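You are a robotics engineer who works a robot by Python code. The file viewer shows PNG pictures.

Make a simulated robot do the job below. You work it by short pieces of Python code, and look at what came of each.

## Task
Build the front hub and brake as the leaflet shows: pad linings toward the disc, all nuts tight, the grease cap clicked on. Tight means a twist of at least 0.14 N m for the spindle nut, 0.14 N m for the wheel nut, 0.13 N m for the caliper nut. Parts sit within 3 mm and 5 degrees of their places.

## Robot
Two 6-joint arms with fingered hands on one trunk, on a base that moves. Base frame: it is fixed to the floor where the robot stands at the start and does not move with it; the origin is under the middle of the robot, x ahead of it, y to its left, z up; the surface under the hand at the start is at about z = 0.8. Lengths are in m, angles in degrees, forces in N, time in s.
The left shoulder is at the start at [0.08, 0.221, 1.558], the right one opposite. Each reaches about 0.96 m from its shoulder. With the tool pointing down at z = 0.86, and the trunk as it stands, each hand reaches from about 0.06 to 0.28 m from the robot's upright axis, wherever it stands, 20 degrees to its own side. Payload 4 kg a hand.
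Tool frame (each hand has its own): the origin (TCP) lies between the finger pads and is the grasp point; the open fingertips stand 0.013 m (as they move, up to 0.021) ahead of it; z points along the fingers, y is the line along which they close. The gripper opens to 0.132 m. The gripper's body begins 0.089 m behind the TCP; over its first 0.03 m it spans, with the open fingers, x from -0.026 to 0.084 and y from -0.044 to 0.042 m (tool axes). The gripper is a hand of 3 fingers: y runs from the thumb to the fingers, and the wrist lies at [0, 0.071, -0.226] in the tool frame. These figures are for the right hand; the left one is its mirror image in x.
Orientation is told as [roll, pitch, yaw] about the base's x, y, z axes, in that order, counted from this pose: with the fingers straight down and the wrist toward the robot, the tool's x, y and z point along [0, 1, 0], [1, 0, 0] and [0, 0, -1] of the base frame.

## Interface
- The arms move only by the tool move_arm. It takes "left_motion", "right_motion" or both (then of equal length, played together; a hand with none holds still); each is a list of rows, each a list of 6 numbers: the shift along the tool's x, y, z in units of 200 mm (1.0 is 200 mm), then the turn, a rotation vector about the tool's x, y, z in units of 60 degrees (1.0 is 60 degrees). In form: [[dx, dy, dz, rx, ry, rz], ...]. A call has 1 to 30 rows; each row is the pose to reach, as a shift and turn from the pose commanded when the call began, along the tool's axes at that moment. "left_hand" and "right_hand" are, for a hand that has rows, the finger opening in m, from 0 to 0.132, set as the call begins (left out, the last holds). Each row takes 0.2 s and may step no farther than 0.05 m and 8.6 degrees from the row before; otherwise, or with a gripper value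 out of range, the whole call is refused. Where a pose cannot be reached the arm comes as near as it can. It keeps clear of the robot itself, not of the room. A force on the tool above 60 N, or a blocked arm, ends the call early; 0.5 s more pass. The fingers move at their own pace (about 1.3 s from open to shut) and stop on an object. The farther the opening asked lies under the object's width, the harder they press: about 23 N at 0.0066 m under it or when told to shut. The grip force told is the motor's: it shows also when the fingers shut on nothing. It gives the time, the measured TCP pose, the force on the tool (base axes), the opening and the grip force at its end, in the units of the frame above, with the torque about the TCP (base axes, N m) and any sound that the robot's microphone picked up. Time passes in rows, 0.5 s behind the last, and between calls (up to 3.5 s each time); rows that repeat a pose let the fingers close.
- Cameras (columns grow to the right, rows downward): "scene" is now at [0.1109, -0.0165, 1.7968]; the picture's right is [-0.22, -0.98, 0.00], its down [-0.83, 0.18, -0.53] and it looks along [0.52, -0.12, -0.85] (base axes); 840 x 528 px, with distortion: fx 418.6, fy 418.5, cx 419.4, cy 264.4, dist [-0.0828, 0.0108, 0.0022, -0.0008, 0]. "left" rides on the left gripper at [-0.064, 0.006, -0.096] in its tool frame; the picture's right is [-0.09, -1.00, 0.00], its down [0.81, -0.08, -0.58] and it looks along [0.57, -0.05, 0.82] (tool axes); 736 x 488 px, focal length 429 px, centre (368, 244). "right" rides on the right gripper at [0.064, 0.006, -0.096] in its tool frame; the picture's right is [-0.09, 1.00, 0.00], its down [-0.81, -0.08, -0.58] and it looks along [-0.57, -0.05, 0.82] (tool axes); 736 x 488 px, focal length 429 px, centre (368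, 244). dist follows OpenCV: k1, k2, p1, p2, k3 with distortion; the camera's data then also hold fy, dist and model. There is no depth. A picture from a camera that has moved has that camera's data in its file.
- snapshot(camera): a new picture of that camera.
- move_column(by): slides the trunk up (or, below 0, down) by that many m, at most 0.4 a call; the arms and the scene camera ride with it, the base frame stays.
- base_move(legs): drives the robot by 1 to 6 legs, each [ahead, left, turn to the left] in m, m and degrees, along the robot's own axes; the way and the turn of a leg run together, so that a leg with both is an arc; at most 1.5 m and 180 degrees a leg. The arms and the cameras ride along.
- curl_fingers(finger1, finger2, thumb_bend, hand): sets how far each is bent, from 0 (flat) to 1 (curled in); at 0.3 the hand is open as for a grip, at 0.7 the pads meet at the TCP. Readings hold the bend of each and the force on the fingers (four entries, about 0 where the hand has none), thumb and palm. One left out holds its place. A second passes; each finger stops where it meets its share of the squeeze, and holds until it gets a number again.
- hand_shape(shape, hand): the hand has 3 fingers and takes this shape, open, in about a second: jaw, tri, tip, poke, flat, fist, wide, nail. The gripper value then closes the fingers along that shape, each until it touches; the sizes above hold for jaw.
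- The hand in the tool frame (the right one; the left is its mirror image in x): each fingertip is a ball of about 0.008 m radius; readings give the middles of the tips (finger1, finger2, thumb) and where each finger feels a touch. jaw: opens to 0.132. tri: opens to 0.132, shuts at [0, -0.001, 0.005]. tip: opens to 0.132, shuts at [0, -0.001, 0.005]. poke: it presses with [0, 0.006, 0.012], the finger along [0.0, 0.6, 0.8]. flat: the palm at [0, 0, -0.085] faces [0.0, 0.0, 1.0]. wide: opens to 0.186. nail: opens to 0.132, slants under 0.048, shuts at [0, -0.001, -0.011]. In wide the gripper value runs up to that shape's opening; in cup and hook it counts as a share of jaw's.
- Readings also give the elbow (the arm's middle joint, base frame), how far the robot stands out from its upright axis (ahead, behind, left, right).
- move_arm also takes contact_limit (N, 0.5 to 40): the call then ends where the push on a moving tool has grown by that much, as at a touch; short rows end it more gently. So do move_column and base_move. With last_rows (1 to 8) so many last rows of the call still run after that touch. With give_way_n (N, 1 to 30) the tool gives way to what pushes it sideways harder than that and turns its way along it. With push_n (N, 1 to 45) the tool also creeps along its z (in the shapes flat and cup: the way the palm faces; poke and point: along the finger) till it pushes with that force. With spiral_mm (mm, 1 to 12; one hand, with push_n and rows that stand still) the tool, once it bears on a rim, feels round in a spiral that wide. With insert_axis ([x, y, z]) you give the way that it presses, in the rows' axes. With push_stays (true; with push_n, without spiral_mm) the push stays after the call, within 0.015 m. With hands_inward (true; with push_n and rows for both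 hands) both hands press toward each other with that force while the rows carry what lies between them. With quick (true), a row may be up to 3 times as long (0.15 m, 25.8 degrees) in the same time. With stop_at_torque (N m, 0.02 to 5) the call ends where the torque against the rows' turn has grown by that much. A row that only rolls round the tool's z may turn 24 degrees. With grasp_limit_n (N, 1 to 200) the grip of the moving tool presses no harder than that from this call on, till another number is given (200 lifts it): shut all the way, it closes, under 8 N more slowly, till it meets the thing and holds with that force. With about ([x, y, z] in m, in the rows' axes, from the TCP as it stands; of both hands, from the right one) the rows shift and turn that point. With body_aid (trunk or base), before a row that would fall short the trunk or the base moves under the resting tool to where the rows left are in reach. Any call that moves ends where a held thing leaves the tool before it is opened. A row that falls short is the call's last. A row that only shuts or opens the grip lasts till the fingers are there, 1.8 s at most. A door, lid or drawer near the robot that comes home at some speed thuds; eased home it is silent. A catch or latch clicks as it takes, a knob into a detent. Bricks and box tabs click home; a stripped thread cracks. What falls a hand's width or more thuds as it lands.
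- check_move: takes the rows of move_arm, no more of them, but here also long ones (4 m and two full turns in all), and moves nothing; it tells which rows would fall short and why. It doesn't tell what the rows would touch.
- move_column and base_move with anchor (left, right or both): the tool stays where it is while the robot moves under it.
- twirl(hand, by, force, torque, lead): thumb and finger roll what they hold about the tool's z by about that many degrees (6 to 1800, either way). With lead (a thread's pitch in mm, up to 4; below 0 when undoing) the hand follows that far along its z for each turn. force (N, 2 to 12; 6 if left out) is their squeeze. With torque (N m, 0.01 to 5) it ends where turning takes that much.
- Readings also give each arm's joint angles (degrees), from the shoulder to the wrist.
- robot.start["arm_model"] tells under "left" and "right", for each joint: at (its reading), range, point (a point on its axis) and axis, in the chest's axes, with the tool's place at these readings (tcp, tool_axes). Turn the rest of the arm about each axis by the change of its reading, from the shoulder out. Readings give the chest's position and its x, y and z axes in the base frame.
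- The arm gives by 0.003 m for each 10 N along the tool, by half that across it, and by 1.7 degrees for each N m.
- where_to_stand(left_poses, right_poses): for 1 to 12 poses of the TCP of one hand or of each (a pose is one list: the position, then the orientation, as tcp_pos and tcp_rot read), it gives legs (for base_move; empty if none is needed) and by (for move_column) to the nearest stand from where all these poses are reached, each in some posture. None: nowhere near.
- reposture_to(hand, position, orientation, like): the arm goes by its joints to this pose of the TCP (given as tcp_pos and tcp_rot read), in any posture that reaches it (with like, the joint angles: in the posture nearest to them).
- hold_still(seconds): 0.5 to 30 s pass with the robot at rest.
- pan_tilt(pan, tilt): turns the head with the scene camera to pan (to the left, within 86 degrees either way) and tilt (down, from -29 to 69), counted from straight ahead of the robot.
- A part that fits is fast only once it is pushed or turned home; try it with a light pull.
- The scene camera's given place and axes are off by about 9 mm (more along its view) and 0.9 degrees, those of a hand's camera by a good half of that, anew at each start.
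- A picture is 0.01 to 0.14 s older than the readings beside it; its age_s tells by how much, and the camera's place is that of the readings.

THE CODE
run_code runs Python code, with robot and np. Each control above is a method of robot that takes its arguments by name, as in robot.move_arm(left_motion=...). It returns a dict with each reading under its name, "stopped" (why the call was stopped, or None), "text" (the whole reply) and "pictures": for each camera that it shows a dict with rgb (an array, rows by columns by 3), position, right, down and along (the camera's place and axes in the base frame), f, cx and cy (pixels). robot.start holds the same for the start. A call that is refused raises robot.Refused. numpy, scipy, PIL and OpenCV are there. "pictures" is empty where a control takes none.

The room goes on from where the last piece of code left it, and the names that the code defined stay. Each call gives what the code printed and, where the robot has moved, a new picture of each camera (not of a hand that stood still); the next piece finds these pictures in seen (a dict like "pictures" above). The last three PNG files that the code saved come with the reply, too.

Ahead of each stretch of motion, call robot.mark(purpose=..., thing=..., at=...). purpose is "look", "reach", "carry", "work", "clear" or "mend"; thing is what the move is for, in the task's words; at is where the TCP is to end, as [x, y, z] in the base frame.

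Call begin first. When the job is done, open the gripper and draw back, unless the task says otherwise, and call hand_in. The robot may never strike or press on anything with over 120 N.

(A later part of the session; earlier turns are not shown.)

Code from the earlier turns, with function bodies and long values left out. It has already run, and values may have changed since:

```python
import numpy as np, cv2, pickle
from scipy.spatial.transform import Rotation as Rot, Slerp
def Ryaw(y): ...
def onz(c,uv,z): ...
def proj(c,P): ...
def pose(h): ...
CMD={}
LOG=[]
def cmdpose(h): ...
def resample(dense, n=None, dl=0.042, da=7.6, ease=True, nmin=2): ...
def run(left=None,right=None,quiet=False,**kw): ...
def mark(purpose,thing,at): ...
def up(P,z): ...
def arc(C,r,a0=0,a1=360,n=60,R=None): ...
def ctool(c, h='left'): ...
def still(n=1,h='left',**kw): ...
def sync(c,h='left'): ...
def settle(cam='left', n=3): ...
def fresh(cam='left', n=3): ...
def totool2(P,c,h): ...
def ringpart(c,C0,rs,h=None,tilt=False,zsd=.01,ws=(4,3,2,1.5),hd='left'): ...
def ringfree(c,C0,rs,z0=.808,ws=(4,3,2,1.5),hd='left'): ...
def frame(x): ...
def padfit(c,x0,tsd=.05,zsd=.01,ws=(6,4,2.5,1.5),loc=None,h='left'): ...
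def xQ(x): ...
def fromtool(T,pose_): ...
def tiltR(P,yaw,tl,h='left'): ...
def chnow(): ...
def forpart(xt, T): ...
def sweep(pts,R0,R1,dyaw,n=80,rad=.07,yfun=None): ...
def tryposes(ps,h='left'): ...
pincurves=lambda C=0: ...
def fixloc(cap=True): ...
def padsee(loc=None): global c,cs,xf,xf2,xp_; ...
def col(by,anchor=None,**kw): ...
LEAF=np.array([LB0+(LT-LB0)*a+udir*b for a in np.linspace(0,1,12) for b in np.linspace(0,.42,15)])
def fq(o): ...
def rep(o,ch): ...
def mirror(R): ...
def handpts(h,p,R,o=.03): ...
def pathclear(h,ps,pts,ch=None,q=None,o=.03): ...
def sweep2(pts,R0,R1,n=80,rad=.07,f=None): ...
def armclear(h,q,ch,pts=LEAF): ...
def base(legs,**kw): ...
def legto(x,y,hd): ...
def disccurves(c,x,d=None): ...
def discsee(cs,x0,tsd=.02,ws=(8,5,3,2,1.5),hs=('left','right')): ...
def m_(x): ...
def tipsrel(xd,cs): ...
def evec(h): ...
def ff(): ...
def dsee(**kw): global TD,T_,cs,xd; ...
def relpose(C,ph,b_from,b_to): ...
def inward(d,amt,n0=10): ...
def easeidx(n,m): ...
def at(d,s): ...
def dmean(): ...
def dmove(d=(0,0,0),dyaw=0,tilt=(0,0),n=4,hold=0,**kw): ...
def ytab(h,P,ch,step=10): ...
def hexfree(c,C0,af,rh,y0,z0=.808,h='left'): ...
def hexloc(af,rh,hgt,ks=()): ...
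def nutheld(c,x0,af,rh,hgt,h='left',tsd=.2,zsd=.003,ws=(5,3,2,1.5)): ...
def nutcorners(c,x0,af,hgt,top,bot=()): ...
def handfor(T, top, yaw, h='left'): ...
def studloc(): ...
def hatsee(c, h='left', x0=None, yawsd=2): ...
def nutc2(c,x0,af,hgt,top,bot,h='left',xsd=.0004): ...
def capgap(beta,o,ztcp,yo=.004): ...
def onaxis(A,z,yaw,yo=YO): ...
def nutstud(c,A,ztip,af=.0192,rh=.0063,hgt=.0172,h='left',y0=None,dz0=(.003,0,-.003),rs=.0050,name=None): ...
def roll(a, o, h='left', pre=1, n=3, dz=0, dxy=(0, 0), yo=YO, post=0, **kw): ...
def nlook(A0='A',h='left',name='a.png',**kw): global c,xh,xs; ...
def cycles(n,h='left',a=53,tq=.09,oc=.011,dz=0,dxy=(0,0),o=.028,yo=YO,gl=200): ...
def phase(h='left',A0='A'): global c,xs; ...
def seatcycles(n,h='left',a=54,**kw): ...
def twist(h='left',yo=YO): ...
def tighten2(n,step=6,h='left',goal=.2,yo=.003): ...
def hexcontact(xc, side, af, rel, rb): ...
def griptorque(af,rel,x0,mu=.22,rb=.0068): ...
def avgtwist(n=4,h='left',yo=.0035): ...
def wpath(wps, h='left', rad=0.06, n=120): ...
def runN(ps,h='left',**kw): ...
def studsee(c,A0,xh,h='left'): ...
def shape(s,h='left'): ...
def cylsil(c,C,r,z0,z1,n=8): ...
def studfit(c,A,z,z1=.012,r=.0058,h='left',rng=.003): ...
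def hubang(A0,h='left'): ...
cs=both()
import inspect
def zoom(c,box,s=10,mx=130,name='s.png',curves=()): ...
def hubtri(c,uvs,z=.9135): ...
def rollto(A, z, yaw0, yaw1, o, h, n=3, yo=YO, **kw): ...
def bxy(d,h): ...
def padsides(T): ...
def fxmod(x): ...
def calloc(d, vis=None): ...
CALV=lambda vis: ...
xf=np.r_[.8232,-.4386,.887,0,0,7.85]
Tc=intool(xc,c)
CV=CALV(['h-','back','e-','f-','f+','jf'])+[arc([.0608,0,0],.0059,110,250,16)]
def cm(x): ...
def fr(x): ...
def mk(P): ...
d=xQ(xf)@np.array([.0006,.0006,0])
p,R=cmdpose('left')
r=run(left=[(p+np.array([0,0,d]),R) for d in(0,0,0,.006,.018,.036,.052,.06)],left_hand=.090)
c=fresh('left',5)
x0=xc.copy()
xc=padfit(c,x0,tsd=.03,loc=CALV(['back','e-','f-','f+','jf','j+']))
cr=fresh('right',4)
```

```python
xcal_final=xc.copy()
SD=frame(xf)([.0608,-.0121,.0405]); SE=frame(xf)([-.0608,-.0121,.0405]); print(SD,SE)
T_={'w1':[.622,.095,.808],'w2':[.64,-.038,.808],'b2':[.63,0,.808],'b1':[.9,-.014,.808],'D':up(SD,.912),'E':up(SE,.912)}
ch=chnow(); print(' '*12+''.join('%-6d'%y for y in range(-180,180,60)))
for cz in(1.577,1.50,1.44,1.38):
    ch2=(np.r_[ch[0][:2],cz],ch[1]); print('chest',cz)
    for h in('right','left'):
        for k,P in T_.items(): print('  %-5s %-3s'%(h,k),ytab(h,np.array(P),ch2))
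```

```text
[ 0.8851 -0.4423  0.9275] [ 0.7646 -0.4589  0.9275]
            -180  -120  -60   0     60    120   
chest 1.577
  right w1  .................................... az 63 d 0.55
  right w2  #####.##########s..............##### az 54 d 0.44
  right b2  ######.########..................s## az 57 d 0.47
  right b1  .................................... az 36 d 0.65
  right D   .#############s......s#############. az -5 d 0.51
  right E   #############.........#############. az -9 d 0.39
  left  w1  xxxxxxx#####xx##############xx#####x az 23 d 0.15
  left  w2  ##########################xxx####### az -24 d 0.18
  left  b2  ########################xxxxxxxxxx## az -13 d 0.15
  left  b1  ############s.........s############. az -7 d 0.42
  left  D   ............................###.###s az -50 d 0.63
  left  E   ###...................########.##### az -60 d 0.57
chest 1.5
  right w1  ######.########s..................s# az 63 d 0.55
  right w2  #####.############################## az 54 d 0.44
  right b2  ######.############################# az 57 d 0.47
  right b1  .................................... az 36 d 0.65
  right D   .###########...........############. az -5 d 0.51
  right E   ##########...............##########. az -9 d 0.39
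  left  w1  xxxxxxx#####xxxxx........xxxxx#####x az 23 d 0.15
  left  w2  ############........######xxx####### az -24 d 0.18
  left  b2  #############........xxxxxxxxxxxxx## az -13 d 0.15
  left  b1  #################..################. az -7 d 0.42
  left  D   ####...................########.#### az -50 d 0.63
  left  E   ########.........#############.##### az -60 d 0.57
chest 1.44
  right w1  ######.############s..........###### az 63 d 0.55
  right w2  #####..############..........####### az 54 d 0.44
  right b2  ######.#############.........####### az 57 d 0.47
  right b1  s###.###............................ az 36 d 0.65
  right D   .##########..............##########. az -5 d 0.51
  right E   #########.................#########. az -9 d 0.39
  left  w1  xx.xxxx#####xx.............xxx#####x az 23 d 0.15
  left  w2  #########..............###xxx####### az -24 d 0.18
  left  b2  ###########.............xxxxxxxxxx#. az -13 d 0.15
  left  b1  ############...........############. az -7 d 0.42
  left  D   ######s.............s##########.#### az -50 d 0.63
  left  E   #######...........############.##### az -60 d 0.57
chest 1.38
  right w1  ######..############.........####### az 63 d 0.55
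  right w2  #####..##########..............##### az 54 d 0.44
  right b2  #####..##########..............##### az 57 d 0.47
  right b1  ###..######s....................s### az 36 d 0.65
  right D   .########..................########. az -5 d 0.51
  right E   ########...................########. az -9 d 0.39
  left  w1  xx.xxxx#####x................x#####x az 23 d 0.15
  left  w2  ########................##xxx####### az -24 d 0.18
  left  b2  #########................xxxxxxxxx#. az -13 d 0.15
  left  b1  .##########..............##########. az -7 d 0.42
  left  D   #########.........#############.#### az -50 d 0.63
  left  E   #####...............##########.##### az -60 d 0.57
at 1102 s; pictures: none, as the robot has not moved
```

```python
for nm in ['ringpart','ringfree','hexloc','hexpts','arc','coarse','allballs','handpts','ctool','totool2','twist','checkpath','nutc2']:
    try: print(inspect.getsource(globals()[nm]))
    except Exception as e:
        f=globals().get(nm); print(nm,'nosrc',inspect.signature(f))
for i,q in enumerate(LOG):
    for h in('left','right'):
        if q.get(h+'_shape')=='nail' and q.get(h+'_touch') and q[h+'_opening']>.02 and q[h+'_opening']<.06 and q[h+'_grip_force']>2: print(i,q['time'],h,q[h+'_tcp_pos'],q[h+'_opening'],q[h+'_grip_force'],q[h+'_touch'],q[h+'_fingertips'])
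sc=fresh('scene',6); zoom(sc,(225,205,425,385),5,mx=255,name='s.png')
```

```text
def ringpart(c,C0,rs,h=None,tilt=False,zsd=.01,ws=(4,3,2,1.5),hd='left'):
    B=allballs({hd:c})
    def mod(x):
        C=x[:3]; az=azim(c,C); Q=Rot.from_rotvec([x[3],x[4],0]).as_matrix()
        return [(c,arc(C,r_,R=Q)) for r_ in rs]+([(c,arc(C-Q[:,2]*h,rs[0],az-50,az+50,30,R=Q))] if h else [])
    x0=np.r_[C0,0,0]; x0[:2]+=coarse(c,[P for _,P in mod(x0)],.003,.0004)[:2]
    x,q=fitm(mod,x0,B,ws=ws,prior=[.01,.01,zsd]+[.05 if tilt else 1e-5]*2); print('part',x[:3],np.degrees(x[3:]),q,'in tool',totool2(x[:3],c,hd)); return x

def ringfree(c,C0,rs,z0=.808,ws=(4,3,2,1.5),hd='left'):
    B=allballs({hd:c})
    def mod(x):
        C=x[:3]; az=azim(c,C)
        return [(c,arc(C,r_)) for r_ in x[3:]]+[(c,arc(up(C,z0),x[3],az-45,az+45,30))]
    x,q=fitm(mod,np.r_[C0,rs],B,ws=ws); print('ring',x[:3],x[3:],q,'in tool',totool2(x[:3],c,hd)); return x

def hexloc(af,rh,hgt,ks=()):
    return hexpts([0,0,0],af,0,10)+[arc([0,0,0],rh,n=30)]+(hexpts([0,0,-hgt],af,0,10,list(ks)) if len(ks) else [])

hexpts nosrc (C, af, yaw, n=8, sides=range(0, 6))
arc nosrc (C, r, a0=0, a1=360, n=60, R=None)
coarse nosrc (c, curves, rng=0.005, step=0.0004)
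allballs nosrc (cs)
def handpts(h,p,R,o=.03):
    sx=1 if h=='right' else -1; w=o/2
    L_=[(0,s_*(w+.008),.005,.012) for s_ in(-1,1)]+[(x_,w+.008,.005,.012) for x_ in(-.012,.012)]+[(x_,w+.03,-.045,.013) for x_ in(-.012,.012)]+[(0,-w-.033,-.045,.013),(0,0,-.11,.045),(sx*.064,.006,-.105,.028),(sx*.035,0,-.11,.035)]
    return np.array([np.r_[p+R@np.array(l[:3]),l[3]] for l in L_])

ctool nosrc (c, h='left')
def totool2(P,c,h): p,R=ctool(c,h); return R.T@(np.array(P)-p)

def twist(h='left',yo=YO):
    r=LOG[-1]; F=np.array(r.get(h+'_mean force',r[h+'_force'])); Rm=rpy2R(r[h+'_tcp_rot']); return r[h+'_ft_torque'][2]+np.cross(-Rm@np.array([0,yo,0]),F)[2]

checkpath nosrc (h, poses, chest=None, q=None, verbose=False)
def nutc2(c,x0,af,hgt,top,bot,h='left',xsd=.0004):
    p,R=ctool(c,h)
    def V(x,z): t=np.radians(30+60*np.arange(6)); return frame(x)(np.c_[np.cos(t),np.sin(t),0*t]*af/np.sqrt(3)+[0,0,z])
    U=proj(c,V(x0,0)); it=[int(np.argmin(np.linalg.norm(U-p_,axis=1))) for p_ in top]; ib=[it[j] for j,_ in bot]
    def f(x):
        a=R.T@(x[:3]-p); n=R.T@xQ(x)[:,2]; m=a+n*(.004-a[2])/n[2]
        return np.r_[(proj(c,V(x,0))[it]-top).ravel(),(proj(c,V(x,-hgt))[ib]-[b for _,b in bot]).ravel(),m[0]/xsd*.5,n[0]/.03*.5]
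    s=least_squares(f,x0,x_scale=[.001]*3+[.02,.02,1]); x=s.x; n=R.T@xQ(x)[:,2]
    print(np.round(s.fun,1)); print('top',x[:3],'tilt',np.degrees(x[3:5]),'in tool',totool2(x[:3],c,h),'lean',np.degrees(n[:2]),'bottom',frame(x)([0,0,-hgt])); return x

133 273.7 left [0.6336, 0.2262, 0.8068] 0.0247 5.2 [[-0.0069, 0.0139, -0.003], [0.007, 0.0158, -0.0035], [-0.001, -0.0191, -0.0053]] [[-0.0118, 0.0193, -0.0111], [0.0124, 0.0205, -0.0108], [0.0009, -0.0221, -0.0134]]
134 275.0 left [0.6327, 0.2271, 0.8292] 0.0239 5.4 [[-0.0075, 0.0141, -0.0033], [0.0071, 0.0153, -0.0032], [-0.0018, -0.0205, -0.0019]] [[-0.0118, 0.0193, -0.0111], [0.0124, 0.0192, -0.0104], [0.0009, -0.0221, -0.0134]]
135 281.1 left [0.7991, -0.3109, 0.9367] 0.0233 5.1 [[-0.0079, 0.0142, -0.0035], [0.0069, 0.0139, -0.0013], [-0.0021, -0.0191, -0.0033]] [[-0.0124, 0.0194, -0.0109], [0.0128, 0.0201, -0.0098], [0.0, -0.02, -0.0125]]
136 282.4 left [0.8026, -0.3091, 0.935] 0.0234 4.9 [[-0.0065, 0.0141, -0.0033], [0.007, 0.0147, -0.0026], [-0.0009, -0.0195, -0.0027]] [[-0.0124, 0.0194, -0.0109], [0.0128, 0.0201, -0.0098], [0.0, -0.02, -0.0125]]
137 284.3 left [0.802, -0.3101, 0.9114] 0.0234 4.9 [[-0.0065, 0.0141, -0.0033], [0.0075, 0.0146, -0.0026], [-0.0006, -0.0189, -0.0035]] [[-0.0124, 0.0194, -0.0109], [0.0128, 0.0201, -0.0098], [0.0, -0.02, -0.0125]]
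at 1102 s; pictures: s.png
```

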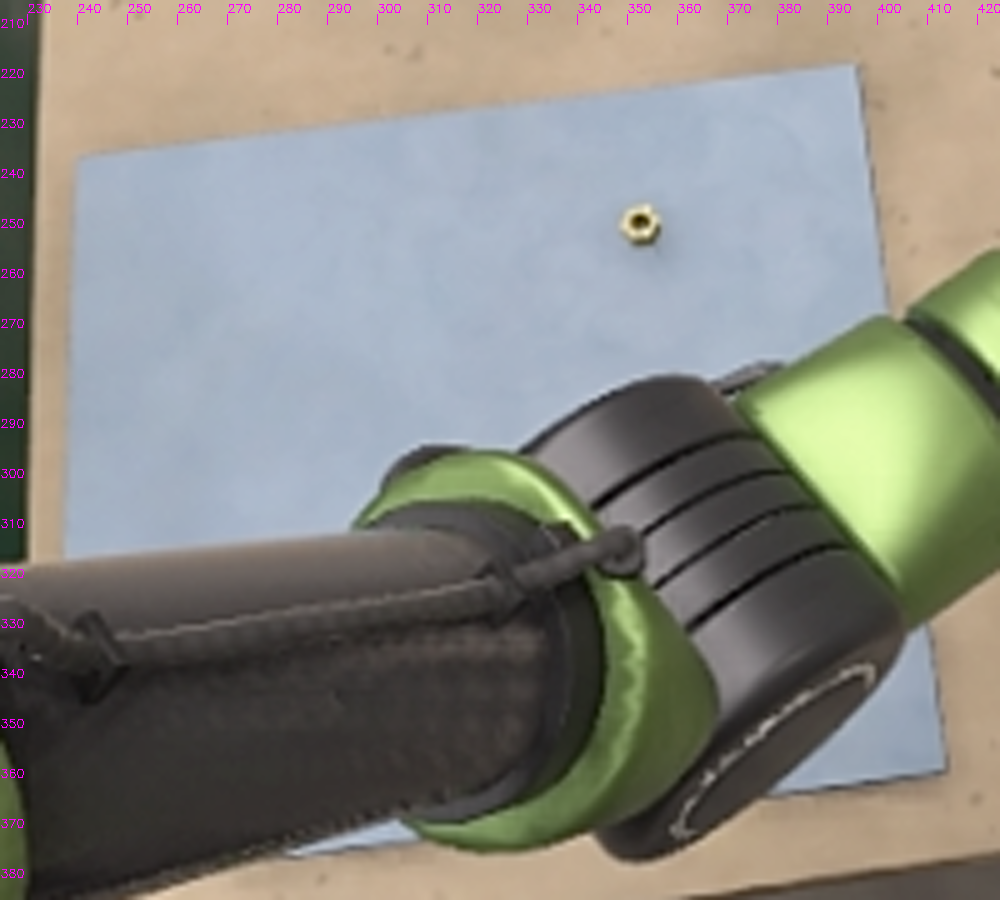

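```python
W1=np.array([.622,.095,.808]); CMD['left']=None; p,R=cmdpose('left')
for yw in(60,75,90,125):
    dn=wpath([(p,97.8),([.80,-.36,.99],100),([.76,-.2,.975],100),(up(W1,.885)+[.03,-.06,0],yw+3),(up(W1,.838),yw)],rad=.06)
    ps=resample(dn); print(yw); tryposes(ps+[(up(W1,.806),Ryaw(yw))],'left')
```

```text
60
17 {'err': np.float64(0.0), 'margin': np.float64(7.5), 'jump': np.float64(12.9), 'elbow': 73, 'q': array([  48.,  -18.,    0.,   84.,   16., -102.,   24.])} every row is in reach left fingertips at the last pose, as now bent (base frame): [[0.659, 0.137, 0.803], [0.638, 0.149, 0.803], [0.595, 0.05, 0.804]]
75
17 {'err': np.float64(0.0), 'margin': np.float64(11.5), 'jump': np.float64(11.9), 'elbow': 73, 'q': array([ 53., -20.,   0.,  85.,  22., -99.,  33.])} left hand would fall short: row 12, 13, 14, 15, 16, 17 (row 12: the arm would meet the robot's body; short by 0.009 m and 1.0 degrees; another posture of the arm reaches the last pose; with body_aid t
90
17 {'err': np.float64(0.0), 'margin': np.float64(16.6), 'jump': np.float64(11.4), 'elbow': 73, 'q': array([ 57., -21.,   0.,  86.,  28., -94.,  41.])} left hand would fall short: row 12, 13, 14, 15, 16, 17 (row 12: the arm would meet the robot's body; short by 0.016 m and 0.0 degrees; another posture of the arm reaches the last pose; with body_aid t
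125
17 {'err': np.float64(0.0), 'margin': np.float64(30.4), 'jump': np.float64(14.2), 'elbow': 73, 'q': array([ 63., -26.,   0.,  89.,  39., -78.,  61.])} left hand would fall short: row 12, 13, 14, 15, 16, 17 (row 12: the arm would meet the robot's body; short by 0.016 m and 2.0 degrees; another posture of the arm reaches the last pose; with body_aid t
at 1102 s; pictures: scene
```

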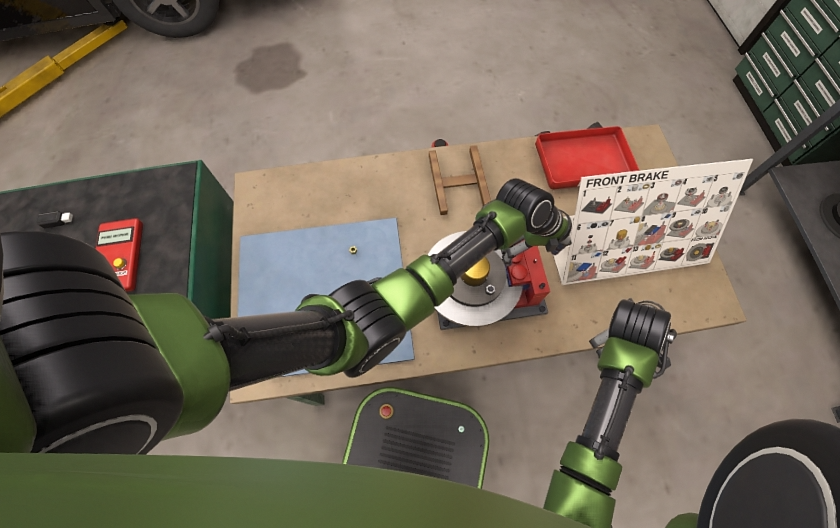

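```python
yw=57
dn=wpath([(p,97.8),([.80,-.36,.99],98),([.76,-.2,.975],90),(up(W1,.885)+[.03,-.06,0],yw+3),(up(W1,.836),yw)],rad=.06)
ps=resample(dn); ok=tryposes(ps,'left')
mark('reach','brass washer',up(W1,.807))
if ok:
    shape('nail','left'); CMD['left']=None
    r=run(left=ps,left_hand=.034)
    settle('left'); c=fresh('left',4); cs['left']=c
    xw=ringfree(c,up(W1,.8105),[.0115,.0056])
```

```text
16 {'err': np.float64(0.0), 'margin': np.float64(7.0), 'jump': np.float64(12.4), 'elbow': 72, 'q': array([  47.,  -20.,    0.,   91.,   15., -108.,   23.])} every row is in reach left fingertips at the last pose, as now bent (base frame): [[0.661, 0.135, 0.833], [0.641, 0.148, 0.833], [0.592, 0.051, 0.834]]
t=1107.0 stopped=None
 left pos [0.6229, 0.0971, 0.8377] rot [-0.1, -0.1, 56.9] F [-1.0, 0.4, -0.5] T [-0.02, -0.03, 0.01] open 0.0337 grip 0.1
 left joints allow a turn about the tool's z of: [180.0, -90.0]
ring [0.6212 0.0975 0.8079] [0.0115 0.0058] inl 148/150 med 0.15 in tool [ 0.0007 -0.0007  0.0289]
at 1107 s; pictures: scene, left
```

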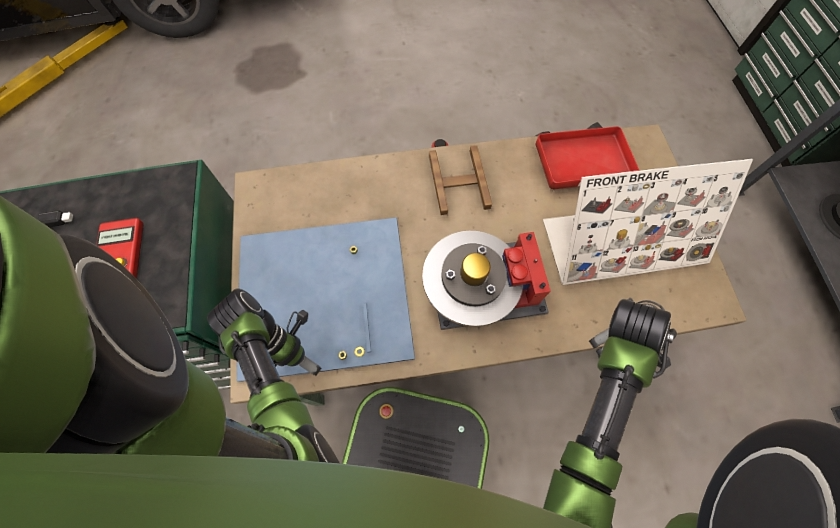

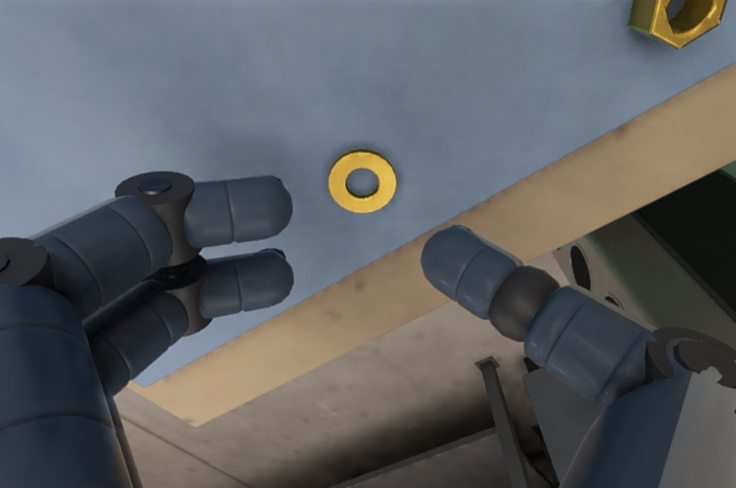

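```python
def washer(c,C0,zsd=1e-5,tilt=False,hd='left'): return ringpart(c,np.array(C0),[.0114,.0057],zsd=zsd,tilt=tilt,hd=hd)
xw=washer(c,up(xw[:3],.8098))
sync(c,'left'); p,R=cmdpose('left'); Rg=Ryaw(57); P=up(xw[:3],.8115)-Rg@np.array([0,.001,0])
r=run(left=[(p+(P-p)*s,Rg) for s in(.3,.65,.9,1)])
r=still(4,push_n=3); print(r.get('left_touch'),r['left_fingertips'])
settle('left'); c=fresh('left',3); xw=washer(c,xw[:3],zsd=.002)
```

```text
part [0.622  0.0971 0.8098] [0. 0.] inl 119/120 med 0.18 in tool [-0.0002 -0.0006  0.0271]
t=1108.2 stopped=None
 left pos [0.6219, 0.0945, 0.8119] rot [0.4, 0.2, 57.0] F [-0.9, -0.2, 0.0] T [0.02, 0.01, 0.02] open 0.0337 grip 0.2
 left joints allow a turn about the tool's z of: [180.0, -100.0]
t=1109.5 stopped=None
 left pos [0.6224, 0.0956, 0.8086] rot [0.4, 0.2, 57.0] F [-0.5, -0.2, 0.3] T [0.01, -0.01, 0.03] open 0.0337 grip 0.1
 left_mean force: [-0.27, -0.06, -0.18]
 right_mean force: [-0.03, -0.03, -0.2]
 left joints allow a turn about the tool's z of: [180.0, -100.0]
None [[-0.0115, 0.0257, -0.0109], [0.0114, 0.0252, -0.0109], [-0.0006, -0.0259, -0.0117]]
part [0.6218 0.0964 0.8101] [0. 0.] inl 114/120 med 0.20 in tool [ 0.0003  0.001  -0.0015]
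at 1110 s; pictures: scene, left
```

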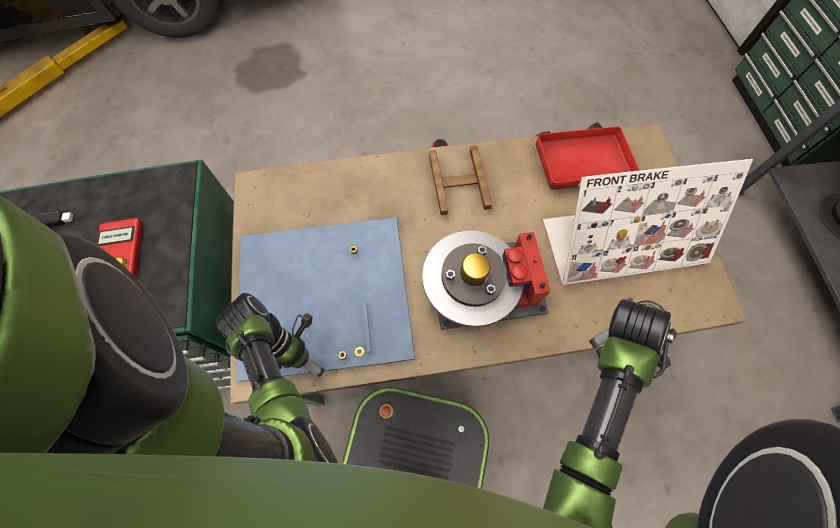

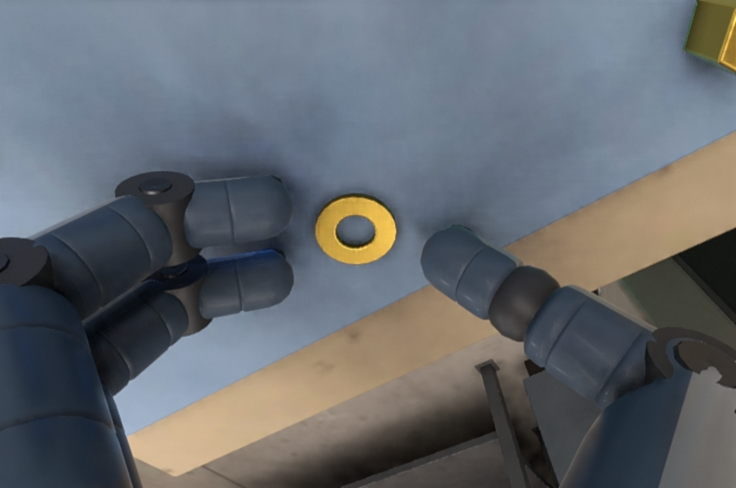

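```python
CMD['left']=None
r=still(3,push_n=3); print(r.get('left_touch'))
CMD['left']=None; mark('work','brass washer',pose('left')[0])
r=run(left=[cmdpose('left')]*5,left_hand=0,grasp_limit_n=5,push_n=3); print(r.get('left_touch'),r['left_fingertips'])
```

```text
t=1110.4 stopped=None
 left pos [0.6223, 0.0949, 0.8063] rot [0.4, 0.3, 57.0] F [-0.5, -0.8, 1.8] T [-0.02, 0.04, -0.04] open 0.0337 grip 0.1
 left_mean force: [0.01, 0.12, 0.2]
 left_touch: [-, -, [-0.0026, -0.0252, -0.0009]]
 right_mean force: [0.18, -0.21, 0.0]
 left joints allow a turn about the tool's z of: [180.0, -100.0]
[None, None, [-0.0026, -0.0252, -0.0009]]
t=1112.8 stopped=None
 left pos [0.6223, 0.0951, 0.8062] rot [0.4, 0.2, 57.0] F [1.8, 0.2, 1.7] T [-0.02, 0.01, 0.0] open 0.0112 grip 4.9
 left_mean force: [0.41, 0.09, 2.2]
 left_touch: [[-0.0063, 0.0077, -0.0034], [0.0073, 0.0092, -0.0031], [-0.0013, -0.0116, -0.0033]]
 right_mean force: [0.03, -0.03, 0.27]
 left joints allow a turn about the tool's z of: [180.0, -100.0]
[[-0.0063, 0.0077, -0.0034], [0.0073, 0.0092, -0.0031], [-0.0013, -0.0116, -0.0033]] [[-0.0113, 0.0132, -0.0118], [0.0113, 0.0139, -0.0106], [0.0003, -0.0145, -0.0122]]
at 1113 s; pictures: scene, left
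```

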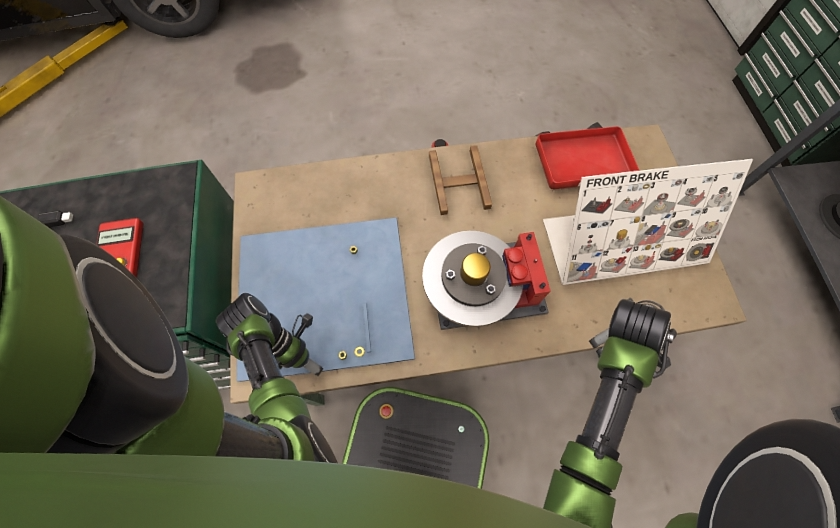

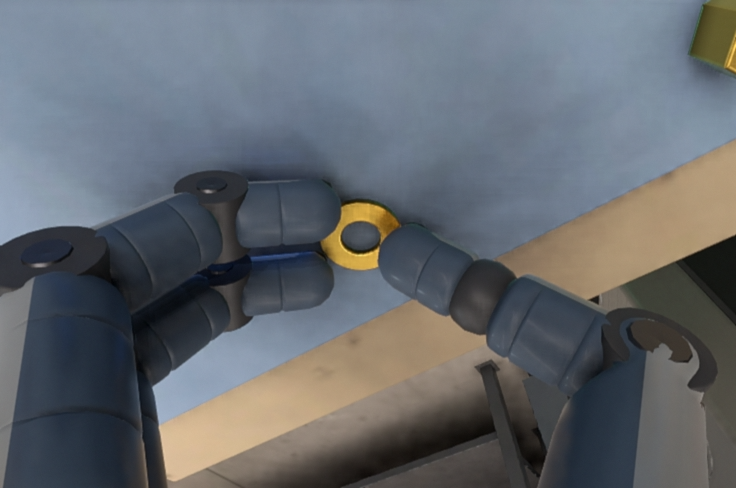

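```python
CMD['left']=None; p,R=cmdpose('left')
mark('carry','brass washer',up(SD,.912))
r=run(left=[(p+np.array([0,0,d]),R) for d in(.008,.016,.024,.032)]); print(r.get('left_touch'))
settle('left'); c=fresh('left',4); cs['left']=c; p,R=ctool(c,'left')
xw=washer(c,p+R@np.array([0,-.0005,-.004]),zsd=.003,tilt=True)
def wshow(c,x,name='s.png',extra=()):
    u=np.ravel(proj(c,x[:3])); Q=Rot.from_rotvec([x[3],x[4],0]).as_matrix()
    zoom(c,(int(u[0])-65,int(u[1])-75,int(u[0])+65,int(u[1])+50),7,mx=255,name=name,curves=[arc(x[:3],r_,R=Q) for r_ in(.0114,.0057)]+list(extra))
wshow(c,xw)
```

```text
t=1114.2 stopped=None
 left pos [0.6222, 0.0952, 0.8388] rot [0.4, 0.2, 57.0] F [-0.7, -0.5, -0.5] T [-0.01, 0.03, -0.01] open 0.0105 grip 5.1
 left_touch: [[-0.0077, 0.0073, -0.0034], [0.0069, 0.0072, -0.0027], [-0.002, -0.0116, -0.0013]]
 left joints allow a turn about the tool's z of: [180.0, -90.0]
[[-0.0077, 0.0073, -0.0034], [0.0069, 0.0072, -0.0027], [-0.002, -0.0116, -0.0013]]
part [0.6196 0.0948 0.8413] [ 0.6776 -3.737 ] inl 53/57 med 0.18 in tool [ 0.001  -0.0008 -0.0031]
at 1114 s; pictures: scene, left, s.png
```

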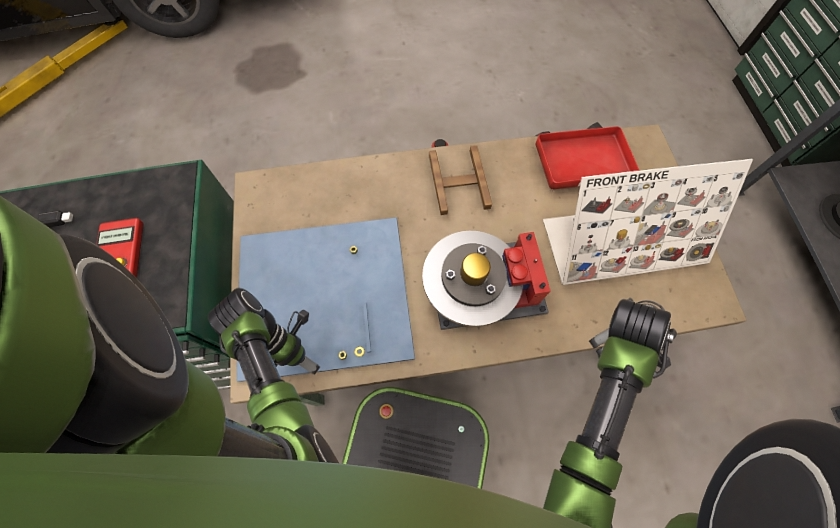

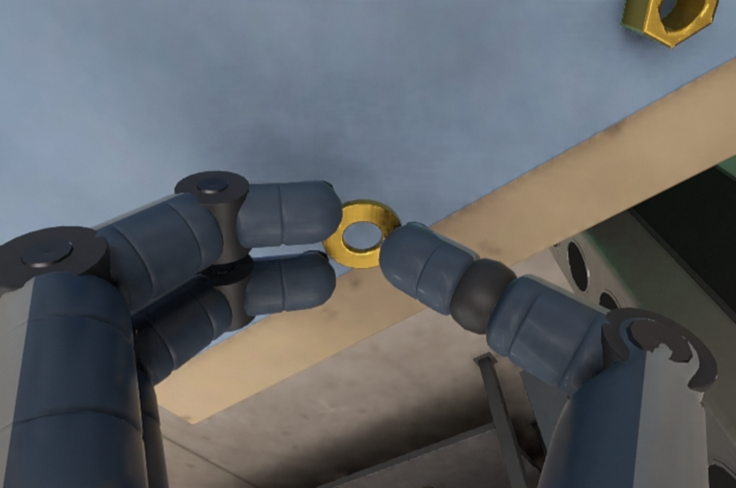

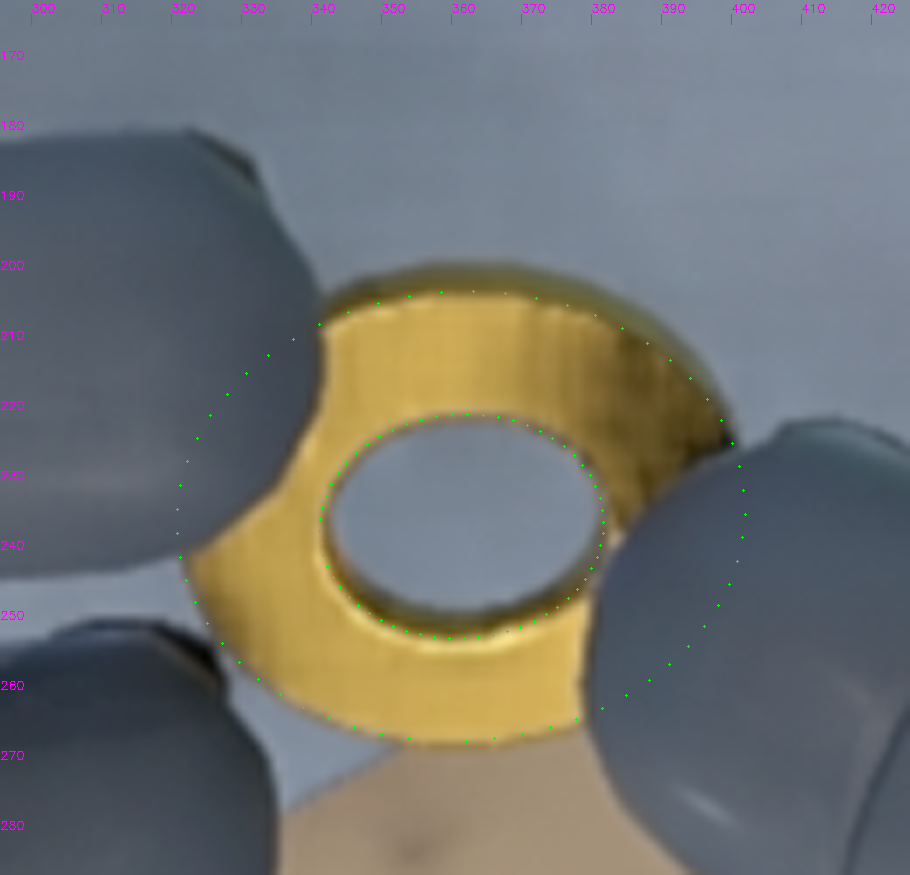

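```python
tw=totool2(xw[:3],c,'left'); sync(c,'left'); p,R=cmdpose('left'); yD=108
Ph=up(SD,.9405)-Ryaw(yD)@tw
dn=wpath([(p,57),([.68,-.01,.88],60),([.79,-.21,.966],84),(up(Ph,.966)+[-.012,.03,0],yD-3),(Ph,yD)],rad=.05)
ps=resample(dn,dl=.034); ok=tryposes(ps+[(up(Ph,.908),Ryaw(yD))],'left'); print(pathclear('left',ps,LEAF,o=.02))
if ok:
    r=run(left=ps); print(r.get('left_touch'))
    settle('left'); c=fresh('left',4); cs['left']=c; p,R=ctool(c,'left')
    xw=washer(c,p+R@tw,zsd=.001,tilt=True); wshow(c,xw,extra=[arc(SD,.0042),arc(up(SD,.91),.0056)])
```

```text
21 {'err': np.float64(0.0), 'margin': np.float64(7.7), 'jump': np.float64(15.3), 'elbow': 26, 'q': array([-33.,  39.,   0.,  26.,  31., -32., 133.])} every row is in reach left fingertips at the last pose, as now bent (base frame): [[0.893, -0.426, 0.919], [0.87, -0.433, 0.918], [0.89, -0.455, 0.92]]
arm 0.060 hand 0.040 margin 8 err 0.0 q [-33, 34, 41, 25, -41, 141]
t=1116.7 stopped=stopped in row 11 (left hand): the held thing left the tool; the commanded pose is now the measured one
 left pos [0.7485, -0.133, 0.9313] rot [0.0, -0.5, 74.6] F [-0.6, 0.5, 0.4] T [-0.05, 0.0, 0.01] open 0.0001 grip 4.2
 left joints allow a turn about the tool's z of: [50.0, -60.0]
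 heard: thud
 stopped in row 11 (left hand): the held thing left the tool; the commanded pose is now the measured one
None
part [ 0.7446 -0.138   0.9359] [0. 0.] inl 0/0 med nan in tool [ 0.0027 -0.0044 -0.0031]
at 1117 s; pictures: scene, left, s.png
```

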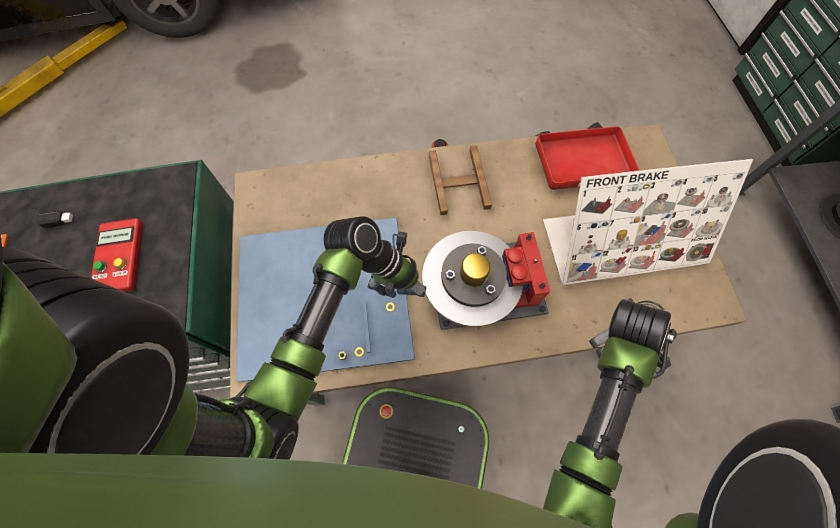

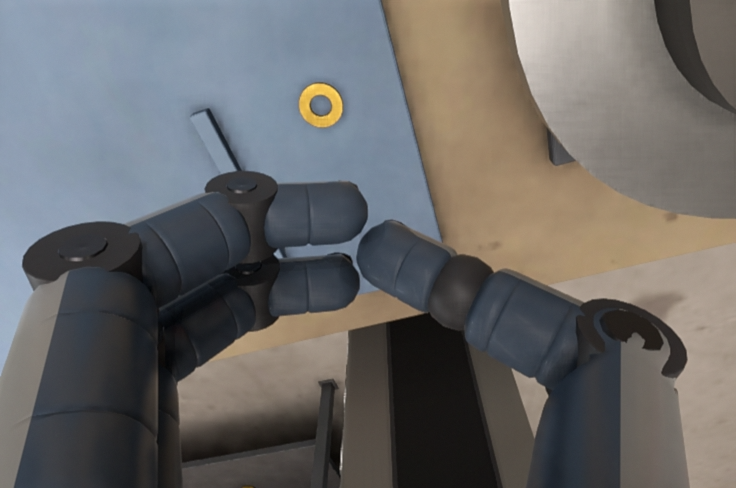

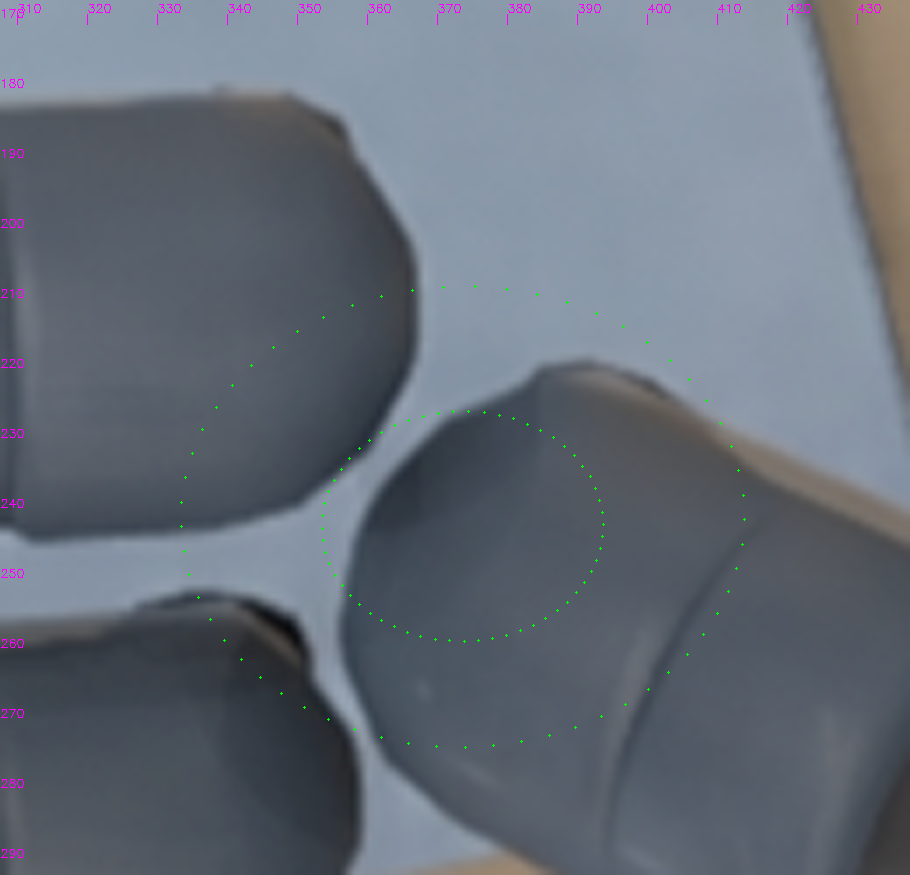

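```python
xw=washer(c,np.ravel(onz(c,np.array([321,105.]),.81)))
for uv in[(383,5),(440,230)]: print('mat edge',np.ravel(onz(c,np.array(uv,float),.808)))
for uv in[(208,110),(240,170)]: print('rib',np.ravel(onz(c,np.array(uv,float),.808)))
print(ytab('left',up(xw[:3],.806),chnow()),'\n',ytab('left',up(xw[:3],.84),chnow()))
for q in LOG[-6:]: print(q['time'],q['left_opening'],q['left_grip_force'],q['left_bend'],q['left_fingertips'],q['left_finger forces'])
```

```text
part [ 0.7488 -0.1113  0.81  ] [0. 0.] inl 118/120 med 0.18 in tool [0.0059 0.0214 0.123 ]
mat edge [ 0.7886 -0.1509  0.808 ]
mat edge [ 0.6583 -0.1669  0.808 ]
rib [ 0.7564 -0.0515  0.808 ]
rib [ 0.7201 -0.0562  0.808 ]
#################################.## az -29 d 0.31 
 #################################.## az -29 d 0.31
1108.2 0.0337 0.2 [0.64, 0.64, 0.48] [[-0.0115, 0.0257, -0.0109], [0.0114, 0.0252, -0.0109], [-0.0006, -0.0259, -0.0117]] [0.0, 0.1, 0.0, 0.1, 0.0, 0.0]
1109.5 0.0337 0.1 [0.64, 0.64, 0.48] [[-0.0115, 0.0257, -0.0109], [0.0114, 0.0252, -0.0109], [-0.0006, -0.0259, -0.0117]] [0.0, 0.1, 0.1, 0.0, 0.0, 0.1]
1110.4 0.0337 0.1 [0.64, 0.64, 0.48] [[-0.0115, 0.0257, -0.0109], [0.0114, 0.0252, -0.0109], [-0.0006, -0.0259, -0.0117]] [0.0, 0.0, 0.0, 0.1, 1.9, 0.0]
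1112.8 0.0112 4.9 [0.72, 0.72, 0.53] [[-0.0113, 0.0132, -0.0118], [0.0113, 0.0139, -0.0106], [0.0003, -0.0145, -0.0122]] [2.4, 3.6, 0.0, 0.1, 5.9, 0.1]
1114.2 0.0105 5.1 [0.72, 0.72, 0.53] [[-0.0113, 0.0132, -0.0118], [0.0122, 0.0125, -0.0109], [0.0003, -0.0145, -0.0122]] [1.8, 2.8, 0.0, 0.0, 4.6, 0.1]
1116.7 0.0001 4.2 [0.75, 0.75, 0.59] [[-0.0122, 0.0061, -0.0116], [0.0115, 0.0057, -0.0113], [-0.0006, -0.0082, -0.0117]] [0.0, 0.1, 0.0, 0.0, 0.1, 0.1]
at 1117 s; pictures: none, as the robot has not moved
```

```python
sync(c,'left'); p,R=cmdpose('left'); yw=78
Rg=Ryaw(yw)@Rot.from_euler('x',3,degrees=True).as_matrix(); print(Rg@[0,.02,0])
P=up(xw[:3],.822)-Ryaw(yw)@np.array([0,0,0])
mark('mend','brass washer',up(P,.806))
ps=resample(sweep2([p,up(P,.86),P],R,Rg,rad=.02),dl=.03)
r=run(left=ps,left_hand=.031)
settle('left'); c=fresh('left',4); cs['left']=c; xw=washer(c,xw[:3])
```

```text
[ 0.0042  0.0195 -0.001 ]
t=1118.9 stopped=None
 left pos [0.7498, -0.1099, 0.8201] rot [0.2, 2.8, 77.8] F [0.7, 0.1, 0.1] T [-0.02, -0.02, -0.04] open 0.0303 grip 0.0
 left joints allow a turn about the tool's z of: [270.0, -70.0]
part [ 0.7474 -0.1107  0.81  ] [0. 0.] inl 105/120 med 0.30 in tool [ 0.0001 -0.0009  0.0119]
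at 1119 s; pictures: scene, left
```

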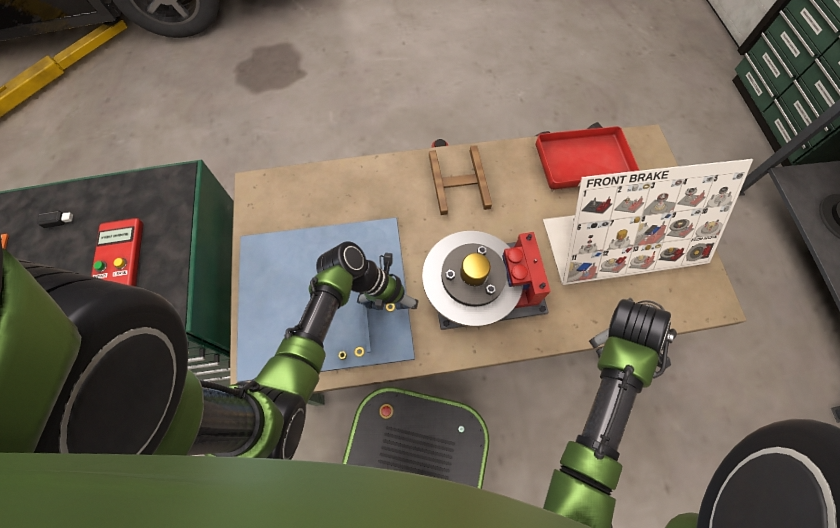

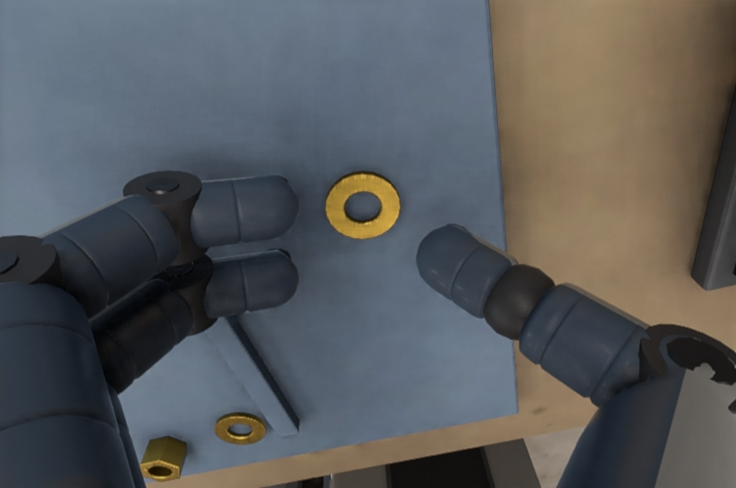

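```python
xw2=washer(c,np.ravel(onz(c,np.array([241,428.]),.81))); print('b2',np.ravel(onz(c,np.array([163,469.]),.8205)))
for uv,z in[((282,436),.808),((299,428),.808),((213,325),.808),((238,320),.808),((298,434),.813)]: print('rib',np.ravel(onz(c,np.array(uv,float),z)))
sync(c,'left'); p,R=cmdpose('left'); P=up(xw[:3],.8088)+Ryaw(78)@np.array([0,.0003,0])
r=run(left=[(p+(P-p)*s,Rg) for s in(.4,.8,1)])
r=still(5,push_n=4); print(r.get('left_touch'),r['left_fingertips'],r['left_finger forces'])
settle('left'); c=fresh('left',3); xw=washer(c,xw[:3],zsd=.002)
```

```text
part [ 0.6369 -0.0384  0.81  ] [0. 0.] inl 99/120 med 0.39 in tool [0.1234 0.0464 0.01  ]
b2 [ 0.63   -0.0025  0.8205]
rib [ 0.6245 -0.0551  0.808 ]
rib [ 0.6296 -0.0645  0.808 ]
rib [ 0.7039 -0.0482  0.808 ]
rib [ 0.7048 -0.0581  0.808 ]
rib [ 0.6329 -0.0652  0.813 ]
t=1119.9 stopped=None
 left pos [0.7479, -0.1107, 0.8077] rot [0.1, 3.3, 77.8] F [-0.2, -0.4, -0.4] T [0.0, -0.02, 0.0] open 0.0303 grip 0.1
 left joints allow a turn about the tool's z of: [270.0, -60.0]
t=1121.0 stopped=None
 left pos [0.7472, -0.1105, 0.8061] rot [0.0, 3.2, 77.8] F [-0.7, 0.8, 3.3] T [0.07, -0.01, 0.01] open 0.0308 grip 0.1
 left_mean force: [-0.24, 0.58, 2.38]
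 left_touch: [[-0.0115, 0.0212, -0.0029], [0.0113, 0.0232, -0.0035], -]
 right_mean force: [0.11, -0.03, -0.16]
 left joints allow a turn about the tool's z of: [270.0, -60.0]
[[-0.0115, 0.0212, -0.0029], [0.0113, 0.0232, -0.0035], None] [[-0.0121, 0.0228, -0.0112], [0.0121, 0.0223, -0.0113], [-0.0004, -0.0249, -0.0119]] [2.2, 1.7, 0.1, 0.1, 0.1, 0.0]
part [ 0.7489 -0.1107  0.8102] [0. 0.] inl 109/120 med 0.26 in tool [-0.001   0.0001 -0.0045]
at 1121 s; pictures: scene, left
```

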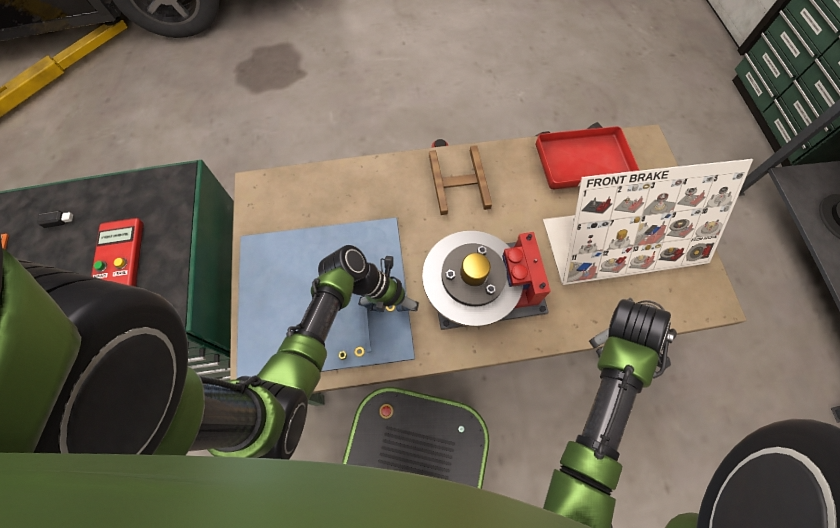

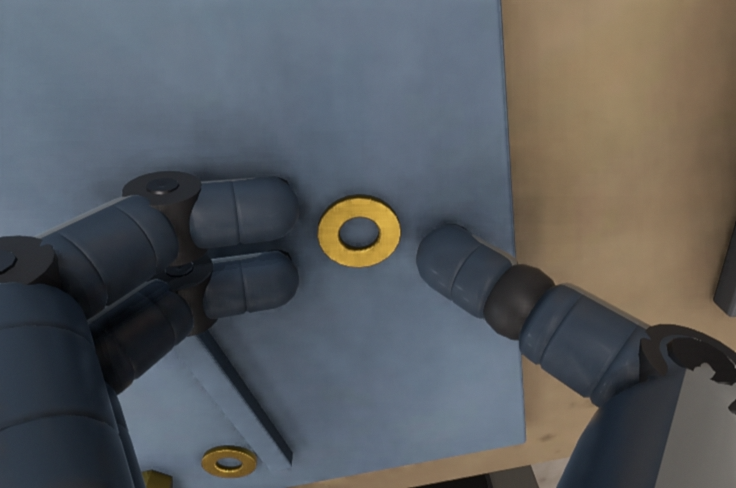

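```python
CMD['left']=None; mark('work','brass washer',pose('left')[0])
r=run(left=[cmdpose('left')]*5,left_hand=0,grasp_limit_n=8,push_n=4); print(r.get('left_touch'),r['left_fingertips'],r['left_finger forces'])
settle('left'); c=fresh('left',4); xw=washer(c,xw[:3],zsd=.003,tilt=True); wshow(c,xw)
```

```text
t=1123.2 stopped=None
 left pos [0.7474, -0.1107, 0.806] rot [0.0, 3.3, 77.8] F [0.2, 1.0, 4.0] T [-0.01, 0.0, 0.01] open 0.0114 grip 7.5
 left_mean force: [0.22, 0.16, 3.16]
 left_touch: [[-0.008, 0.0095, -0.0032], [0.0082, 0.009, -0.0028], [0.0011, -0.0105, -0.0034]]
 right_mean force: [-0.23, -0.02, 0.08]
 left joints allow a turn about the tool's z of: [270.0, -60.0]
[[-0.008, 0.0095, -0.0032], [0.0082, 0.009, -0.0028], [0.0011, -0.0105, -0.0034]] [[-0.0121, 0.0141, -0.011], [0.0125, 0.0144, -0.0111], [-0.0003, -0.0122, -0.0129]] [5.4, 4.4, 0.1, 0.0, 9.7, 0.1]
part [ 0.7478 -0.1101  0.8096] [ 3.2955 -0.2643] inl 51/54 med 0.22 in tool [ 0.0002  0.0003 -0.0034]
at 1123 s; pictures: scene, left, s.png
```

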